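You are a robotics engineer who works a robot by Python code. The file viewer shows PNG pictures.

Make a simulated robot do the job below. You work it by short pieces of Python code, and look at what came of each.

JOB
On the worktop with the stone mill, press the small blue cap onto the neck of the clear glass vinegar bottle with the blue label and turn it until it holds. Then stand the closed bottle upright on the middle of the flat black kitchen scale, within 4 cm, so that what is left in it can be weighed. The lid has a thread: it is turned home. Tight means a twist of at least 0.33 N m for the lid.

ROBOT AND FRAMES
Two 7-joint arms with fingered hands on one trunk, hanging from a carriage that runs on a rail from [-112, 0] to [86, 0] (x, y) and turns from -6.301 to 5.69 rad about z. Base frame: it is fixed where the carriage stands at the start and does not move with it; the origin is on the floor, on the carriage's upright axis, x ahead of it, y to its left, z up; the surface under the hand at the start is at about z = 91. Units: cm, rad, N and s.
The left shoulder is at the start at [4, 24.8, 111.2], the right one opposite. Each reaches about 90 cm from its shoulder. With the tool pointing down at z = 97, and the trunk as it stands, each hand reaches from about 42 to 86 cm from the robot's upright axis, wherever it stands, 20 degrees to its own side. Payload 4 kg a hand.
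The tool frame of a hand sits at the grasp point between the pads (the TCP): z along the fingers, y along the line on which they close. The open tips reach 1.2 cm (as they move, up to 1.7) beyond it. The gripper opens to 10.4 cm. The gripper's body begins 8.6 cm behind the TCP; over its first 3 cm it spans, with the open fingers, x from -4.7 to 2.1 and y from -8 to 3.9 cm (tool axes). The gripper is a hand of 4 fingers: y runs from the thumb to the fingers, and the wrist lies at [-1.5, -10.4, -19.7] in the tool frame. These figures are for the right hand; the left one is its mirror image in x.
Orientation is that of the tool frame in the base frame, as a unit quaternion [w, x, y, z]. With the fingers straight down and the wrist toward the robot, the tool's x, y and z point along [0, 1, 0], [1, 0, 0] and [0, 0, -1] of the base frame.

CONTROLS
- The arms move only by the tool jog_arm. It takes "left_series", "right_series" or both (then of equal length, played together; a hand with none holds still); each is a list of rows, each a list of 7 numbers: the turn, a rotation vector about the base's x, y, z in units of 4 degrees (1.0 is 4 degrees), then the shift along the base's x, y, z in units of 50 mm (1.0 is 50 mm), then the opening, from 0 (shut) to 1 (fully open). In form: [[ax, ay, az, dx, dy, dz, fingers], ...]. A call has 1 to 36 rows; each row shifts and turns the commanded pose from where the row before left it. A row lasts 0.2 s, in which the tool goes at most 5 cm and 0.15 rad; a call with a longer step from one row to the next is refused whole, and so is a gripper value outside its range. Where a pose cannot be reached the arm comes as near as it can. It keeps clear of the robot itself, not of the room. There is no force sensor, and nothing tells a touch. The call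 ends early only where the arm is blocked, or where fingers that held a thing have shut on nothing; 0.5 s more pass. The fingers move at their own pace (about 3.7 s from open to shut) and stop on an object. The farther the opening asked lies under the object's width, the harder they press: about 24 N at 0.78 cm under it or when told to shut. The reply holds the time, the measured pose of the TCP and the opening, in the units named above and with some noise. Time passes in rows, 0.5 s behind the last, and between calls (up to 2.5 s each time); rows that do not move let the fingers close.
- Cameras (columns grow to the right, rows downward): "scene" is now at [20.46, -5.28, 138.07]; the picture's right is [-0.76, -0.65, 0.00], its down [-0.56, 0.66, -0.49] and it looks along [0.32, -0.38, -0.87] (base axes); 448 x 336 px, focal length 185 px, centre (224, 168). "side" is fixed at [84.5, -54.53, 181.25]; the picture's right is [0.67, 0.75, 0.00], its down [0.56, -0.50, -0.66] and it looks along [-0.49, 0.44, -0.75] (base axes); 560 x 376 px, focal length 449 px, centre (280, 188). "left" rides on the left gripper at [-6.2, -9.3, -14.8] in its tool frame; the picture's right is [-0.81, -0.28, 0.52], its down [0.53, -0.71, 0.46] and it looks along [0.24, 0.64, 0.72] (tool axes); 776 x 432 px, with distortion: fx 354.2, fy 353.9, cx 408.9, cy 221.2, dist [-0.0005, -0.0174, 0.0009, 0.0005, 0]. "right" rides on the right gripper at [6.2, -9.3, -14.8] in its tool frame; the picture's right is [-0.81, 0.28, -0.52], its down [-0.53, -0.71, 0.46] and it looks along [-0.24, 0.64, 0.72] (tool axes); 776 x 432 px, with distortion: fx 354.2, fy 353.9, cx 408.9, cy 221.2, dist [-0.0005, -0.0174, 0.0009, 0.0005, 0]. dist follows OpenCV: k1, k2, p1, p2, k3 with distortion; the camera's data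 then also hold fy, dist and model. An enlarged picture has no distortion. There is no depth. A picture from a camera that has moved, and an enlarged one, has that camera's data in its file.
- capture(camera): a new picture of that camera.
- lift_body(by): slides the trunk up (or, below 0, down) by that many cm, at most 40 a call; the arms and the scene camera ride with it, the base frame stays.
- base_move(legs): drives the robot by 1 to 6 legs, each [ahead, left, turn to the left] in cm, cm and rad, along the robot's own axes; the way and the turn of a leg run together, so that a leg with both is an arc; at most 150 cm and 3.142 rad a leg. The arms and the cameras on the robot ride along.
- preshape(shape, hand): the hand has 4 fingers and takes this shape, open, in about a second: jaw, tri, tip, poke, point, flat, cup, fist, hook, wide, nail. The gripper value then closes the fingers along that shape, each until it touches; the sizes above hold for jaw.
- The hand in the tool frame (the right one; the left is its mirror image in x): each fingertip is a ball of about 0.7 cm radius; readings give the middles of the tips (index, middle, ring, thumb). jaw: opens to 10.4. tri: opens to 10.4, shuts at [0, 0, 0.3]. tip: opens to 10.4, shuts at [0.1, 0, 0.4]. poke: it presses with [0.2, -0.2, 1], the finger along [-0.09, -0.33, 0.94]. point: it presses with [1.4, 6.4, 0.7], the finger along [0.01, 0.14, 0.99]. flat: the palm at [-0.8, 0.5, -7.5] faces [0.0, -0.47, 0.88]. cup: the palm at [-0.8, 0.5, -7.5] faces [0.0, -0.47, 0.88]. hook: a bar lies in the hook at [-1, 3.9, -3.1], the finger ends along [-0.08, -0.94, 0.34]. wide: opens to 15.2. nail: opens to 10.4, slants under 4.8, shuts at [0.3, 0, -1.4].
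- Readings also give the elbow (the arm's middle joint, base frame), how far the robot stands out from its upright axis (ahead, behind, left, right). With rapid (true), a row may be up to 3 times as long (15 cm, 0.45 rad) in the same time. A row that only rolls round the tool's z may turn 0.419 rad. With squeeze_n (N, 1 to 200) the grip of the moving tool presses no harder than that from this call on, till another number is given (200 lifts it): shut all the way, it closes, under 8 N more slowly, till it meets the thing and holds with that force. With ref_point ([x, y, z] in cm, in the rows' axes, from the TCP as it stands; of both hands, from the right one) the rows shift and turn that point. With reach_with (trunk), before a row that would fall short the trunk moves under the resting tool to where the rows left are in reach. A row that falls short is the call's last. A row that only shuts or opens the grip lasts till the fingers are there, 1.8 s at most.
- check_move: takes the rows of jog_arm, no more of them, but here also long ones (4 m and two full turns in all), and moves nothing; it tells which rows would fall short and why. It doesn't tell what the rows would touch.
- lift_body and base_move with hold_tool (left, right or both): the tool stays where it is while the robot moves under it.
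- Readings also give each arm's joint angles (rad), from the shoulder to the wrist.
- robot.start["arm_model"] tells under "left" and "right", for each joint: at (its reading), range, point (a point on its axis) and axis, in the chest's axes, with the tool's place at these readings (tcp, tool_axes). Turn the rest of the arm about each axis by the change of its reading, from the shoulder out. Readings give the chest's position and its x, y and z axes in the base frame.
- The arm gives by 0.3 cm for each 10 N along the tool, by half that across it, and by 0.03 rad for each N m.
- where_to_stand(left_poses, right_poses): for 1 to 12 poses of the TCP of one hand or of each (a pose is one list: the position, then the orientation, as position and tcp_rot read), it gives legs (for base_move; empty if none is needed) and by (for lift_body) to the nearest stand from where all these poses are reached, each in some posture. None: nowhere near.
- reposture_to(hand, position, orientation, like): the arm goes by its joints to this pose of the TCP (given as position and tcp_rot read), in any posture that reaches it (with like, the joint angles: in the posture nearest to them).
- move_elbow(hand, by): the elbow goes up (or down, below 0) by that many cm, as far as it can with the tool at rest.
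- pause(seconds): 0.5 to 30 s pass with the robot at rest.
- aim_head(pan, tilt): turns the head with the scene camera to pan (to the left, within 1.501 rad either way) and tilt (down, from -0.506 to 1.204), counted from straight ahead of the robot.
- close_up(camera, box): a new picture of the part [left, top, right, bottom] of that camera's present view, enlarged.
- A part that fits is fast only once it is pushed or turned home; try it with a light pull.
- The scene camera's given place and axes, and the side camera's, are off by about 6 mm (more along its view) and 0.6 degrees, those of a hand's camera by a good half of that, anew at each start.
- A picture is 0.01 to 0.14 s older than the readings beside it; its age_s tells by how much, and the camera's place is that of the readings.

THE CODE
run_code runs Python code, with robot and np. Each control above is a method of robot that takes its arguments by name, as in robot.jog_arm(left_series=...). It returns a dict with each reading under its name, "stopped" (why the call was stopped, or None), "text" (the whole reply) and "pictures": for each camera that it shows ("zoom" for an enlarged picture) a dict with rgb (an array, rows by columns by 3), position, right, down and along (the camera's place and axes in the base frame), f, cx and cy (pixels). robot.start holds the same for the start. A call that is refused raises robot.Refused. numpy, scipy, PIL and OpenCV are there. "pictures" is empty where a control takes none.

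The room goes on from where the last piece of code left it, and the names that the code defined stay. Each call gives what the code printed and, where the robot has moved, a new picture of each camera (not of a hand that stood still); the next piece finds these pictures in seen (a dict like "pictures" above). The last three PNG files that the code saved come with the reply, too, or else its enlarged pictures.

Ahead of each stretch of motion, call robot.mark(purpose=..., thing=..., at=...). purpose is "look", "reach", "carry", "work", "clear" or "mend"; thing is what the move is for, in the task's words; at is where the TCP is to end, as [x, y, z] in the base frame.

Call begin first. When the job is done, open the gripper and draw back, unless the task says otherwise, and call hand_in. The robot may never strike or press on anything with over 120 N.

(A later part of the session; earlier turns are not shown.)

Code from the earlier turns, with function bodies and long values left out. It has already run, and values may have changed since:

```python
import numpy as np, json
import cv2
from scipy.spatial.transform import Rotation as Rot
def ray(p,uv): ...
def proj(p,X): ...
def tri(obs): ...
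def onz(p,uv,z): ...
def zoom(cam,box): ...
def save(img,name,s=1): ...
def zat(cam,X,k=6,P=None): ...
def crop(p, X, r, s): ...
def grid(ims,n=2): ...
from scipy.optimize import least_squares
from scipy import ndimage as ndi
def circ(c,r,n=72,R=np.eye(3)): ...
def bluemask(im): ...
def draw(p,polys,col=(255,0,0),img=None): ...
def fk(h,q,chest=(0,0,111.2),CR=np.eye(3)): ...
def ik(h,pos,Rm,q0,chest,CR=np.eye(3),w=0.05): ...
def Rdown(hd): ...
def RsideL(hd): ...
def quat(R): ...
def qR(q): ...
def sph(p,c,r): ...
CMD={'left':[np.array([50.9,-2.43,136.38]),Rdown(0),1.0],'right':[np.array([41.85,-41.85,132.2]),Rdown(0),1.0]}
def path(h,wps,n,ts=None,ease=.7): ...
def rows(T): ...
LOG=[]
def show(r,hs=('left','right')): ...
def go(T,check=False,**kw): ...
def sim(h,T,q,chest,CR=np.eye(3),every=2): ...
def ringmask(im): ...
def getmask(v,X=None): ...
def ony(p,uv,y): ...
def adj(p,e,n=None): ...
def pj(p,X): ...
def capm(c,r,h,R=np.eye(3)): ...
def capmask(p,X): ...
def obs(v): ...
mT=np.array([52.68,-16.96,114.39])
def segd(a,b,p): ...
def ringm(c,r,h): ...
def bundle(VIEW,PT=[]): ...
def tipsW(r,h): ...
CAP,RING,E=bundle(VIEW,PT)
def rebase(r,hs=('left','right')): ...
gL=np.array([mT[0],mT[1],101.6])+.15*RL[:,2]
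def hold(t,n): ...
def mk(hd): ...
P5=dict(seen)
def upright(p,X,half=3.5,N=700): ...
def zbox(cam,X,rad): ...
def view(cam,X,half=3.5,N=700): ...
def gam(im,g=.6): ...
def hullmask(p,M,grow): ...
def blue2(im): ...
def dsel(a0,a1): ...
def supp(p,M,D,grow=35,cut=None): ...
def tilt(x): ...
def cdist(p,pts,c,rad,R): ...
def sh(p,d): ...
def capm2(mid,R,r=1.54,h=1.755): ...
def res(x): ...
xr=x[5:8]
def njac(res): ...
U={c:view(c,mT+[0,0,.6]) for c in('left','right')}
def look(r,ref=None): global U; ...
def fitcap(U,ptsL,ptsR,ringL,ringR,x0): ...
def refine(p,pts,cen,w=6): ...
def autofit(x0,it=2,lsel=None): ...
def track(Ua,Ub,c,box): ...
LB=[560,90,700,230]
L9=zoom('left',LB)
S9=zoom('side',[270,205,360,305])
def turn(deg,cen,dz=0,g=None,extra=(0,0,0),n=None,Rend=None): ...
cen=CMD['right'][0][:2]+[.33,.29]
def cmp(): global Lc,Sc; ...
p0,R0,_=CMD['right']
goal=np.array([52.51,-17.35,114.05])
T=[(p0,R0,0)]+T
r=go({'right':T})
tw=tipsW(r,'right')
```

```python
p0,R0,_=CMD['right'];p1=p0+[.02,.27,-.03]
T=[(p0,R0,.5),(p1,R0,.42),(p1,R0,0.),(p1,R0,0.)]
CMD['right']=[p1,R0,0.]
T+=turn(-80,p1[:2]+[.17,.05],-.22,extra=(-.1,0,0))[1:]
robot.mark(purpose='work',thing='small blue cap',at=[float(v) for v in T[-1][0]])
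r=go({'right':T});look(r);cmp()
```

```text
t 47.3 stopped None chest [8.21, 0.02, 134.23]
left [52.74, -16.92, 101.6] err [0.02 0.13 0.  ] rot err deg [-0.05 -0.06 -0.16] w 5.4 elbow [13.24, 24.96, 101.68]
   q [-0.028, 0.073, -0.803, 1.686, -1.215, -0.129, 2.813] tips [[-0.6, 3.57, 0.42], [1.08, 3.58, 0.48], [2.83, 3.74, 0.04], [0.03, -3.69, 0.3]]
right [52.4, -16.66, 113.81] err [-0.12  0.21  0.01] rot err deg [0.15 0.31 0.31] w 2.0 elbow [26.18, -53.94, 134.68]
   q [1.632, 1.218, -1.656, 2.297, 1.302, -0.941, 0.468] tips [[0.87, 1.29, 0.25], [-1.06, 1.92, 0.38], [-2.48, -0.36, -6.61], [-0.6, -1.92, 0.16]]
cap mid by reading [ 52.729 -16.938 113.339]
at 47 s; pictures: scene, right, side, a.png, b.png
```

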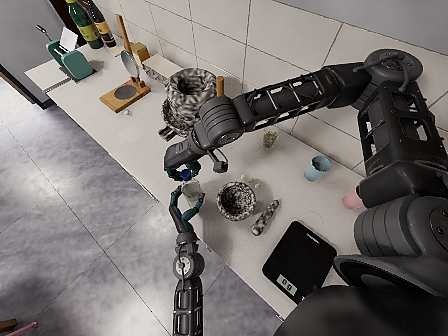

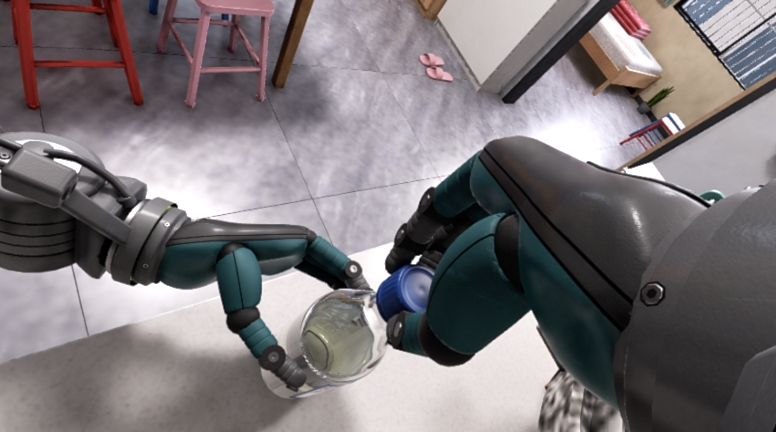

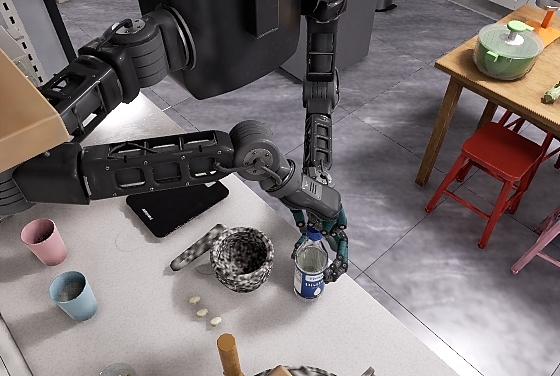

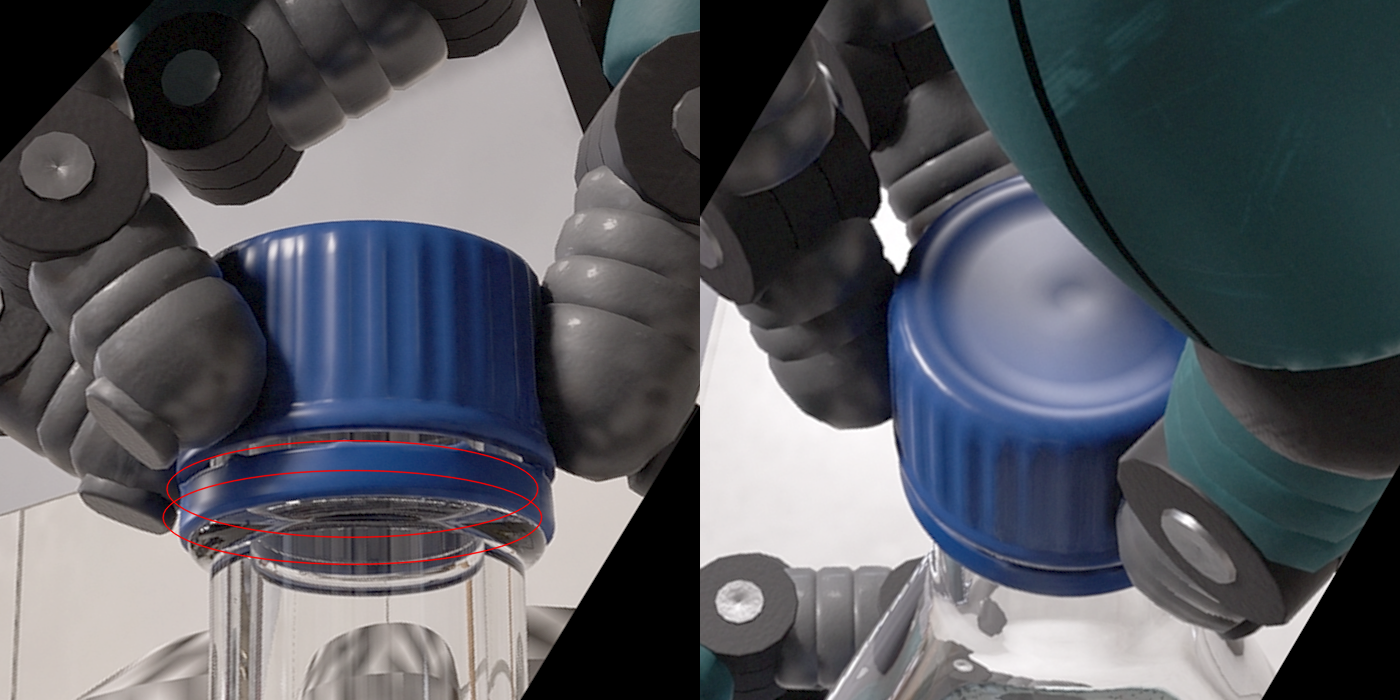

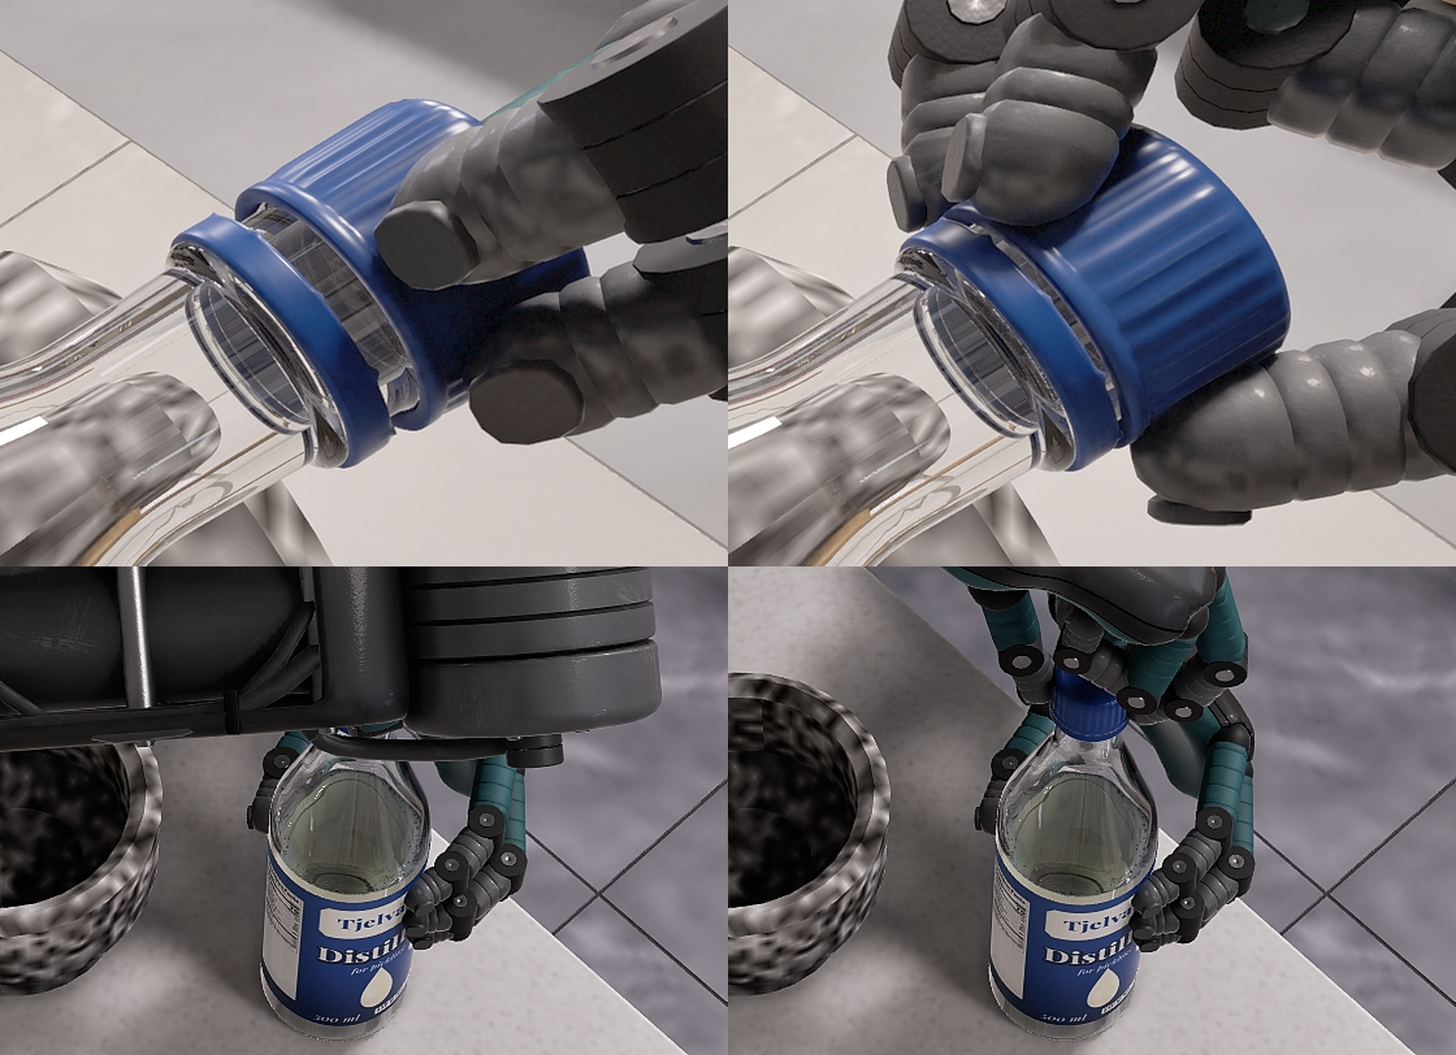

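```python
r12=r;L12=Lc;S12=Sc
ref=P5['left'];g0=cv2.cvtColor(ref['rgb'],cv2.COLOR_RGB2GRAY)
regs=[([(0,5),(235,5),(205,70),(225,90),(140,165),(0,185)],lambda uv:onz(ref,uv,0)),
      ([(455,110),(520,60),(560,20),(600,60),(620,110),(570,140),(525,150),(525,95)],lambda uv:ony(ref,uv,-72)),
      ([(640,215),(700,175),(770,170),(770,425),(600,425),(600,330),(650,320),(755,250),(740,220),(640,265)],lambda uv:ony(ref,uv,-72)),
      ([(215,150),(310,10),(400,30),(460,65),(440,110),(400,160),(340,135)],lambda uv:onz(ref,uv,93) if ray(ref,uv)[1][2]<-.1 else ray(ref,uv)[0]+130*ray(ref,uv)[1])]
F0=[];X0=[]
for poly,fn in regs:
    m=np.zeros(g0.shape,np.uint8);cv2.fillPoly(m,[np.array(poly)],255);f_=cv2.goodFeaturesToTrack(g0,25,.08,8,mask=m,blockSize=7)
    for uv in f_[:,0]:F0.append(uv);X0.append(fn(uv.astype(float)))
F0=np.array(F0,np.float32);X0=np.array(X0)
def leftgive():
    g1=cv2.cvtColor(robot.capture(camera='left')['pictures']['left']['rgb'],cv2.COLOR_RGB2GRAY)
    F1,st,er=cv2.calcOpticalFlowPyrLK(g0,g1,F0,None,winSize=(17,17),maxLevel=2);ok=(st[:,0]==1)&(er[:,0]<12)
    res=lambda n:(proj(adj(ref,np.zeros(6),n),X0[ok])-F1[ok]).ravel()
    f=least_squares(res,np.zeros(6),loss='cauchy',f_scale=.3);n=f.x
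    d=n[:3]+np.cross(n[3:],gL-ref['position'])
    print('left give: n',ok.sum(),'tcp shift',d,'rot deg',np.degrees(n[3:]),'twist Nm',round(-n[5]/.03,2),'res',np.median(np.abs(f.fun)).round(2))
def ribs():
    p=view('left',mT+[0,0,-.3],half=3);im=p['rgb'].astype(float)[...,2]
    m=blue2(p['rgb']);row=np.where(m[500:525].any(0))[0];uc=(row.min()+row.max())/2;rad=(row.max()-row.min())/2*.985
    a=np.radians(np.arange(-60,60,.25));pr=ndi.map_coordinates(im[300:380].mean(0),[uc+rad*np.sin(a)/(1-.08*np.cos(a))],order=1)
    return np.degrees(a),pr-ndi.gaussian_filter1d(pr,25),p
leftgive();leftgive()
a,pr,pp=ribs();RB=[(a,pr)]
k=(a>-25)&(a<45);Ns=np.arange(20,70);sp=[abs((pr[k]*np.hanning(k.sum())*np.exp(1j*N*np.radians(a[k]))).sum()) for N in Ns];print('ribs',Ns[np.argmax(sp)])
```

```text
left give: n 58 tcp shift [ 0.046 -0.058  0.009] rot deg [-0.065  0.067 -0.298] twist Nm 0.17 res 0.11
left give: n 60 tcp shift [ 0.03  -0.081  0.058] rot deg [-0.051  0.102 -0.282] twist Nm 0.16 res 0.1
ribs 32
at 47 s; pictures: 175_zoom.png
```

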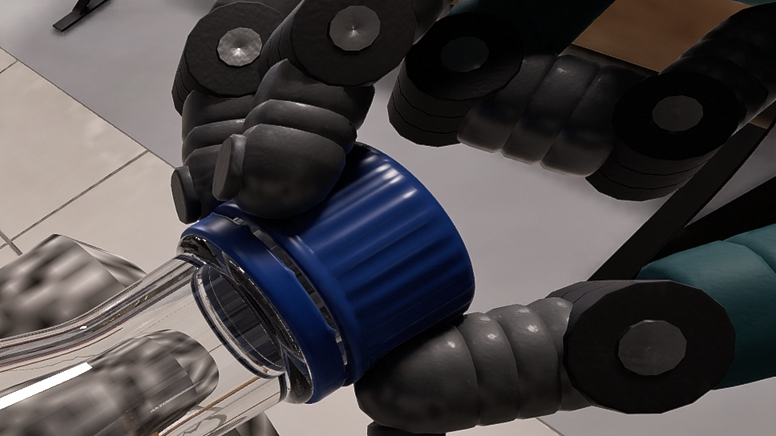

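```python
def phase(a,pr):
    k=(a>-25)&(a<35);return np.degrees(np.angle((pr[k]*np.hanning(k.sum())*np.exp(1j*32*np.radians(a[k]))).sum()))/32
cen=p1[:2]+[.07,.05]
T=turn(-17,cen,-.02,n=4)
robot.mark(purpose='work',thing='small blue cap',at=[float(v) for v in T[-1][0]])
r=go({'right':T});look(r);leftgive();leftgive();a,pr,pp=ribs();RB.append((a,pr));print([phase(*b) for b in RB]);L9,S9=L12,S12;cmp()
```

```text
t 48.7 stopped None chest [8.21, 0.01, 134.23]
left [52.69, -17.05, 101.62] err [-0.03 -0.    0.02] rot err deg [-0.04 -0.18 -0.5 ] w 5.43 elbow [13.73, 25.08, 101.63]
   q [-0.021, 0.079, -0.806, 1.686, -1.208, -0.126, 2.813] tips [[-0.6, 3.57, 0.42], [1.1, 3.78, 0.4], [2.67, 3.73, -0.01], [0.03, -3.69, 0.3]]
right [52.62, -16.65, 113.95] err [0.05 0.21 0.17] rot err deg [0.16 0.03 0.92] w 1.88 elbow [27.29, -53.59, 135.09]
   q [1.618, 1.182, -1.642, 2.361, 1.077, -1.089, 0.894] tips [[0.87, 1.29, 0.25], [-0.8, 2.02, 0.39], [-2.48, -0.36, -6.61], [-0.35, -1.99, 0.32]]
cap mid by reading [ 52.859 -17.01  113.481]
left give: n 59 tcp shift [ 0.014 -0.139  0.03 ] rot deg [-0.075  0.027 -0.732] twist Nm 0.43 res 0.08
left give: n 47 tcp shift [ 0.032 -0.148 -0.019] rot deg [-0.127  0.001 -0.735] twist Nm 0.43 res 0.13
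[np.float64(1.4811357210606646), np.float64(3.432093985314252)]
at 49 s; pictures: scene, right, side, a.png, b.png
```

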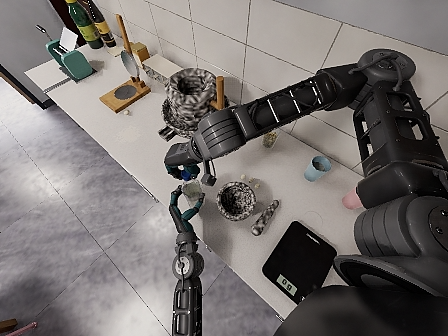

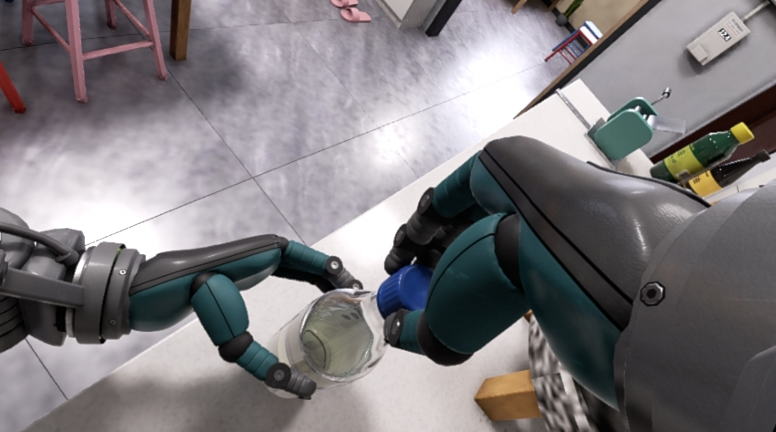

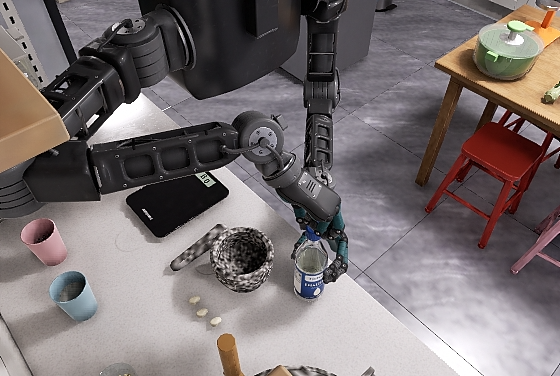

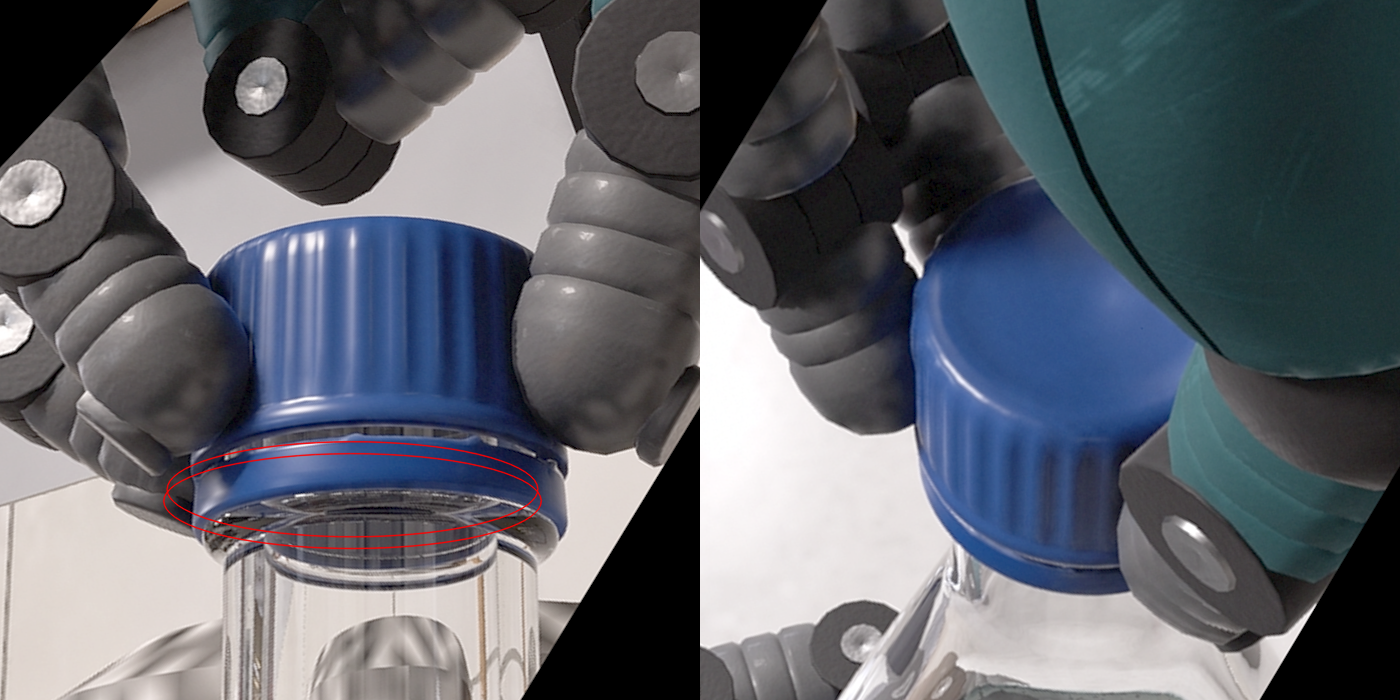

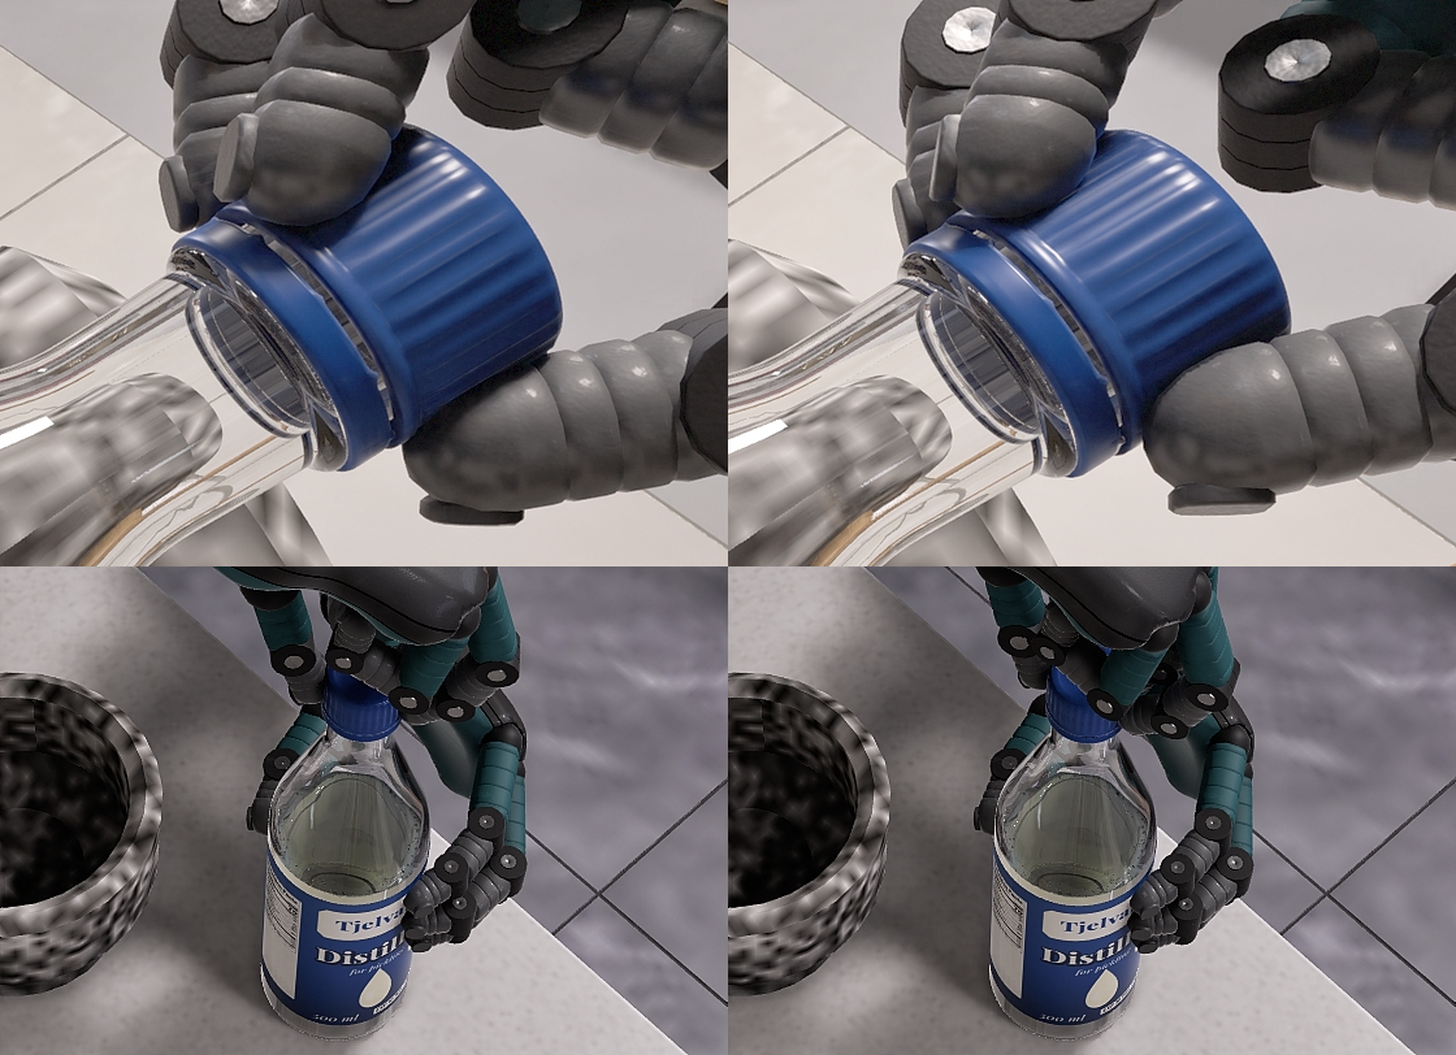

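```python
L9,S9=Lc,Sc
T=turn(-8,cen,0,n=3,extra=(.03,.05,0))
r=go({'right':T});look(r);leftgive();leftgive();a,pr,pp=ribs();RB.append((a,pr));print([phase(*b) for b in RB]);cmp()
```

```text
t 49.8 stopped None chest [8.12, -0.11, 134.14]
left [52.42, -17.32, 101.9] err [-0.3  -0.27  0.3 ] rot err deg [-0.17 -0.48 -0.33] w 5.46 elbow [13.49, 24.91, 101.58]
   q [-0.028, 0.075, -0.812, 1.695, -1.215, -0.134, 2.808] tips [[-0.66, 3.46, 0.33], [1.17, 3.54, 0.39], [2.67, 3.73, -0.01], [0.15, -3.89, 0.35]]
right [52.68, -16.68, 113.67] err [ 0.05  0.12 -0.11] rot err deg [ 0.09 -0.07  0.37] w 1.13 elbow [28.25, -52.95, 135.0]
   q [1.649, 1.141, -1.674, 2.377, 1.005, -1.182, 1.096] tips [[0.82, 0.81, 0.29], [-1.03, 0.64, 0.12], [-2.48, -0.36, -6.61], [1.22, 0.14, -0.42]]
cap mid by reading [ 52.864 -17.072 113.201]
left give: n 49 tcp shift [-0.347 -0.243  0.12 ] rot deg [-0.087 -0.352 -0.644] twist Nm 0.37 res 0.23
left give: n 59 tcp shift [-0.379 -0.289  0.197] rot deg [-0.011 -0.323 -0.608] twist Nm 0.35 res 0.12
[np.float64(1.4811357210606646), np.float64(3.432093985314252), np.float64(-0.32534441337019215)]
at 50 s; pictures: scene, right, left, side, a.png, b.png
```

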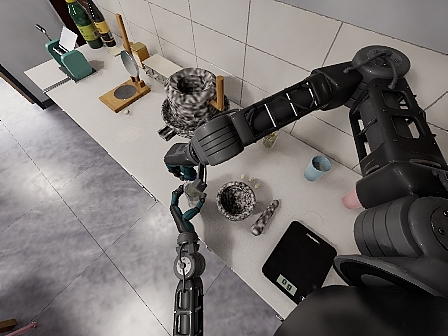

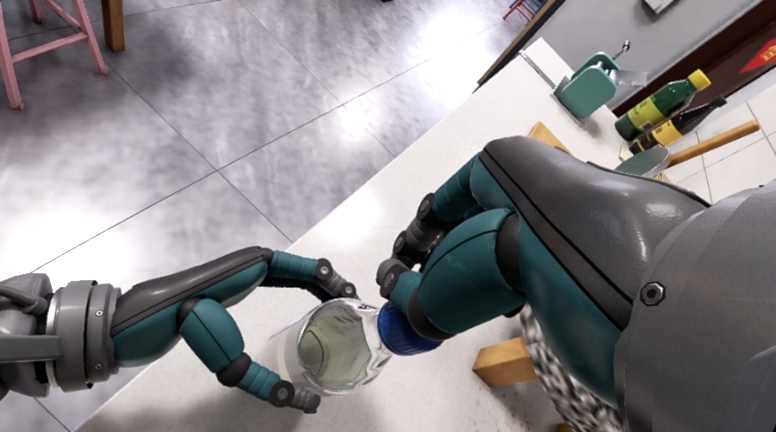

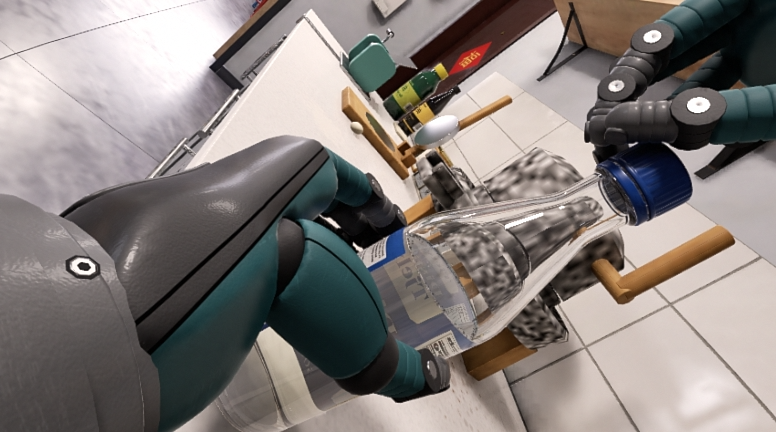

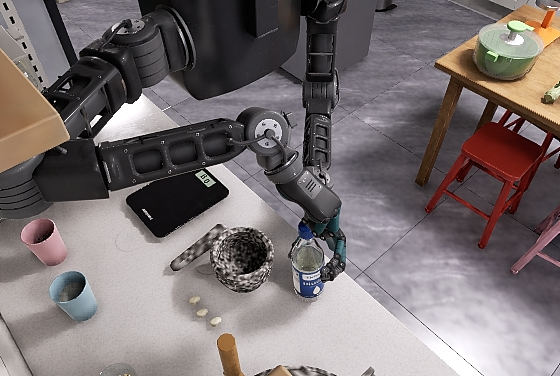

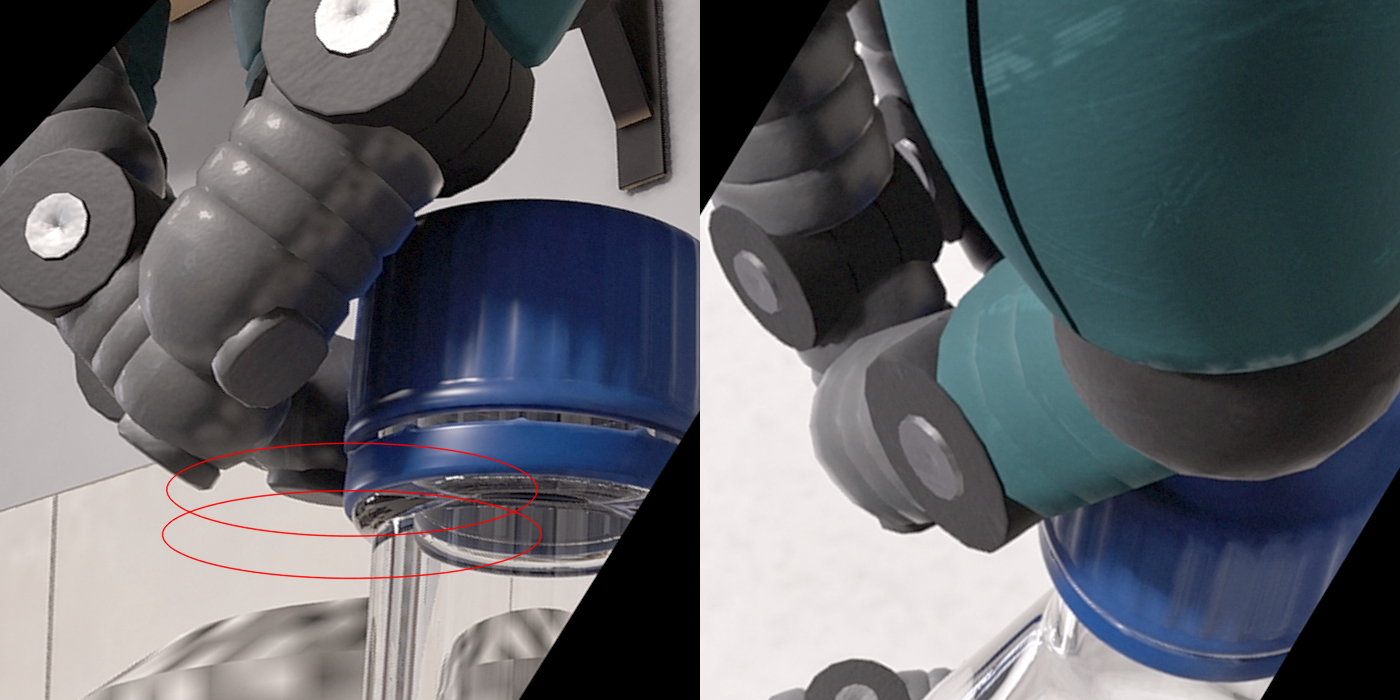

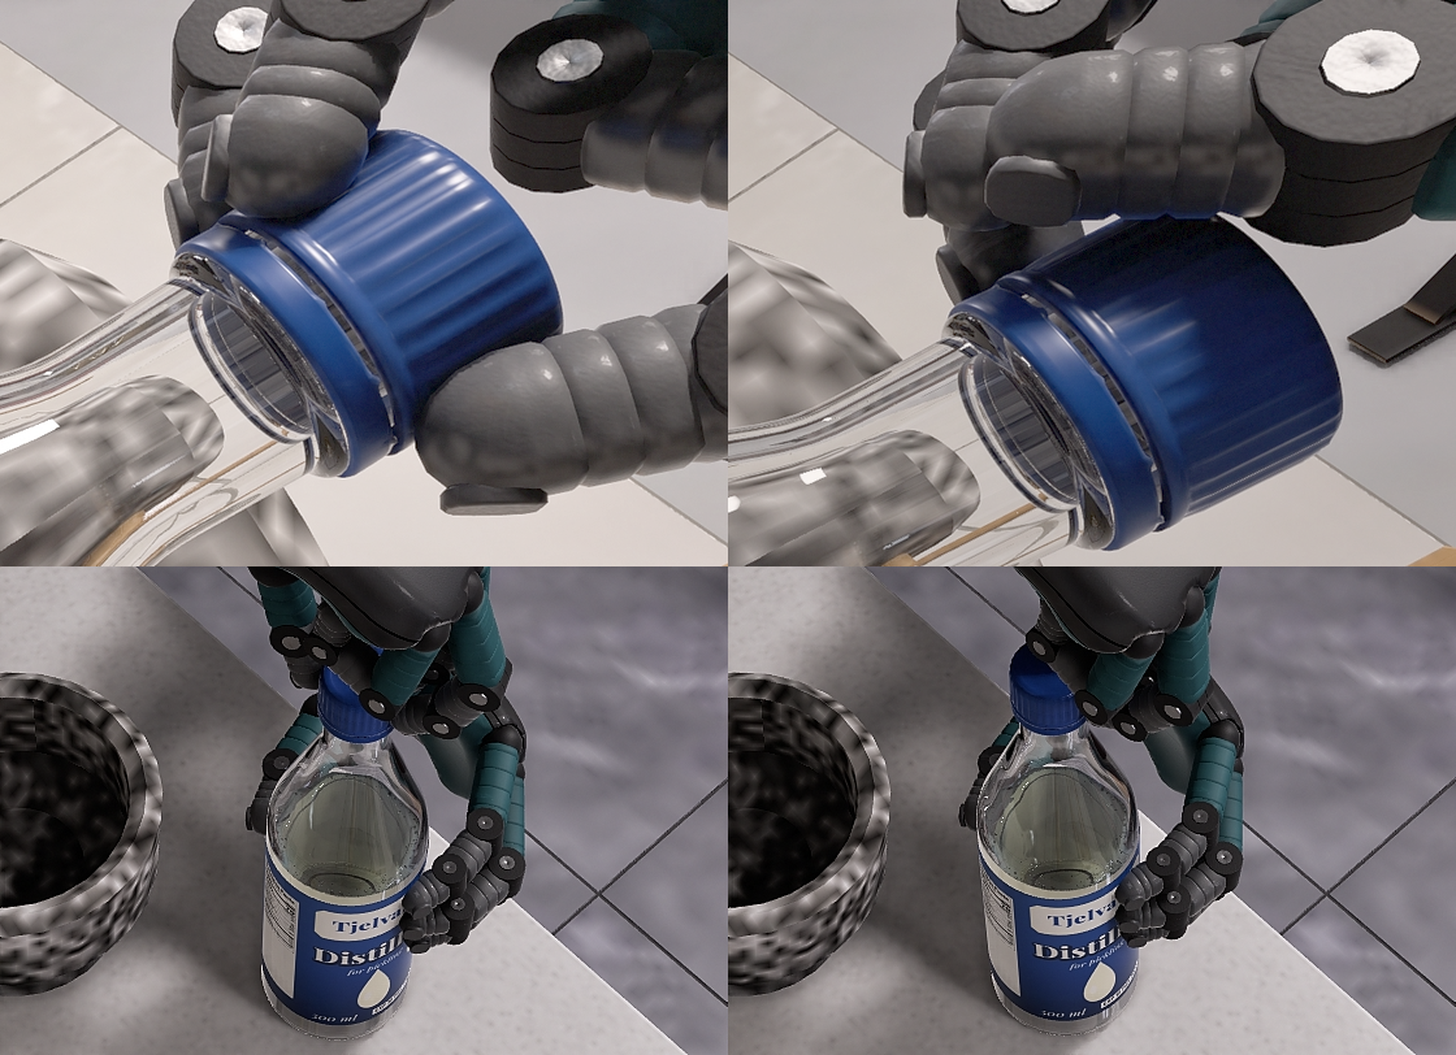

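```python
r14=r;L13=L9;L14=Lc;r13=LOG[-2]
print('cap mid now',tri([(adj(Lc,E['left']),((1222-728)/1.3+108,358/1.3)),(adj(Sc,E['side']),((1046-728)/1.3,(688-567)/1.3))]))
B={c:view(c,[52.4,-17.3,103],half=14) for c in('side','left','right','scene')}
save(grid([draw(B[c],[circ([52.55,-16.85,91.3],3.25),circ([52.55,-16.85,103],3.3),circ(xr,1.535)]) for c in B]),'b.png')
```

```text
cap mid now (array([ 51.869, -18.822, 114.759]), array([0.022, 0.022]))
at 50 s; pictures: b.png
```

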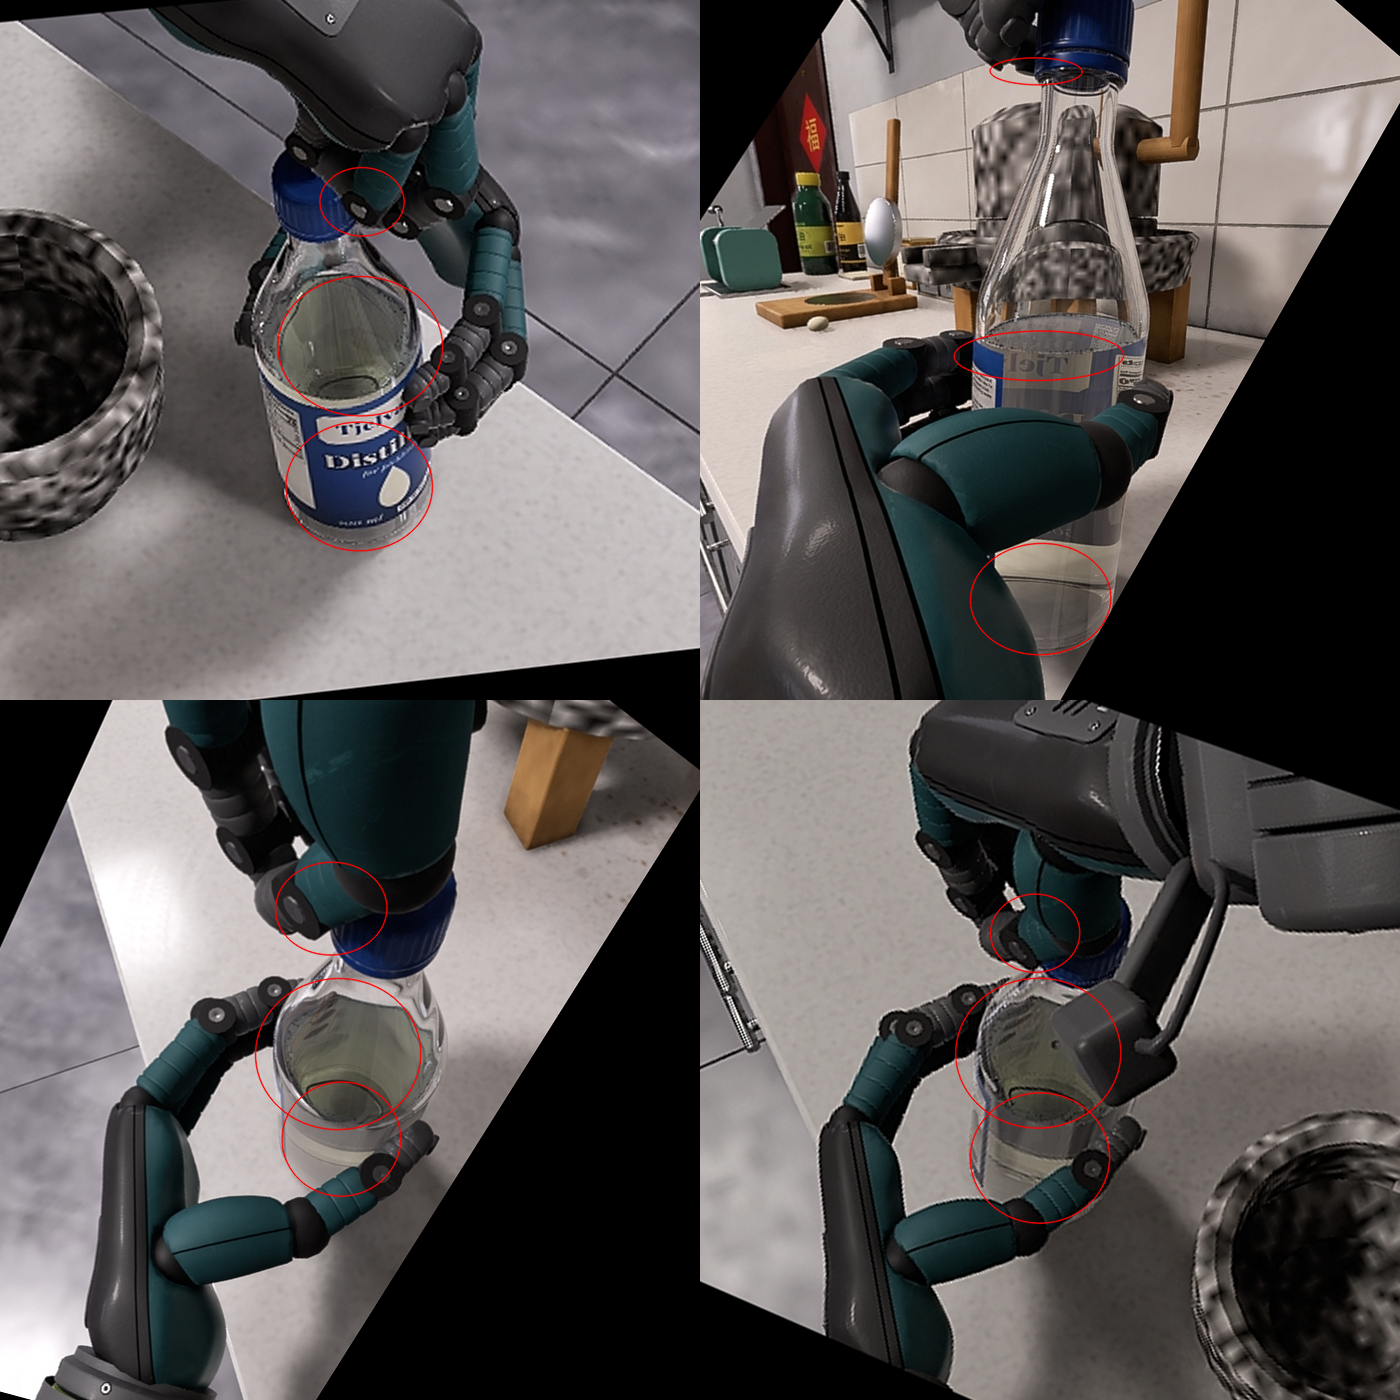

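```python
p0,R0,_=CMD['right'];goal=np.array([52.6,-16.4,117.2])
robot.mark(purpose='mend',thing='small blue cap',at=[float(v) for v in goal])
r=go({'right':path('right',[(p0+[.2,.6,2.0],R0,0),(goal,R0,.6)],7,ts=[.55,1])});leftgive()
B={c:view(c,[52.4,-17.3,104],half=14) for c in('side','left','right','scene')}
save(grid([draw(B[c],[circ([52.55,-16.85,91.3],3.25),circ([52.55,-16.85,103],3.3),circ(xr,1.535)]) for c in B]),'a.png');cmp()
```

```text
t 51.7 stopped None chest [8.13, -0.06, 134.14]
left [52.75, -16.79, 101.68] err [0.03 0.26 0.08] rot err deg [ 0.03 -0.23  0.25] w 5.35 elbow [13.33, 25.09, 101.39]
   q [-0.031, 0.073, -0.803, 1.693, -1.218, -0.134, 2.81] tips [[-0.52, 3.42, 0.41], [1.17, 3.58, 0.41], [2.83, 3.6, -0.08], [-0.11, -3.69, 0.27]]
right [52.7, -16.41, 117.1] err [ 0.1  -0.01 -0.1 ] rot err deg [0.16 0.02 0.37] w 5.78 elbow [28.71, -52.91, 136.04]
   q [1.702, 1.133, -1.613, 2.372, 1.108, -1.236, 1.066] tips [[0.98, 3.83, 0.32], [-0.79, 3.72, 0.36], [-2.45, -0.72, -5.49], [0.02, -3.9, 0.3]]
left give: n 35 tcp shift [ 0.202  0.504 -0.099] rot deg [-0.059 -0.148 -0.228] twist Nm 0.13 res 0.17
at 52 s; pictures: scene, right, left, side, a.png, b.png
```

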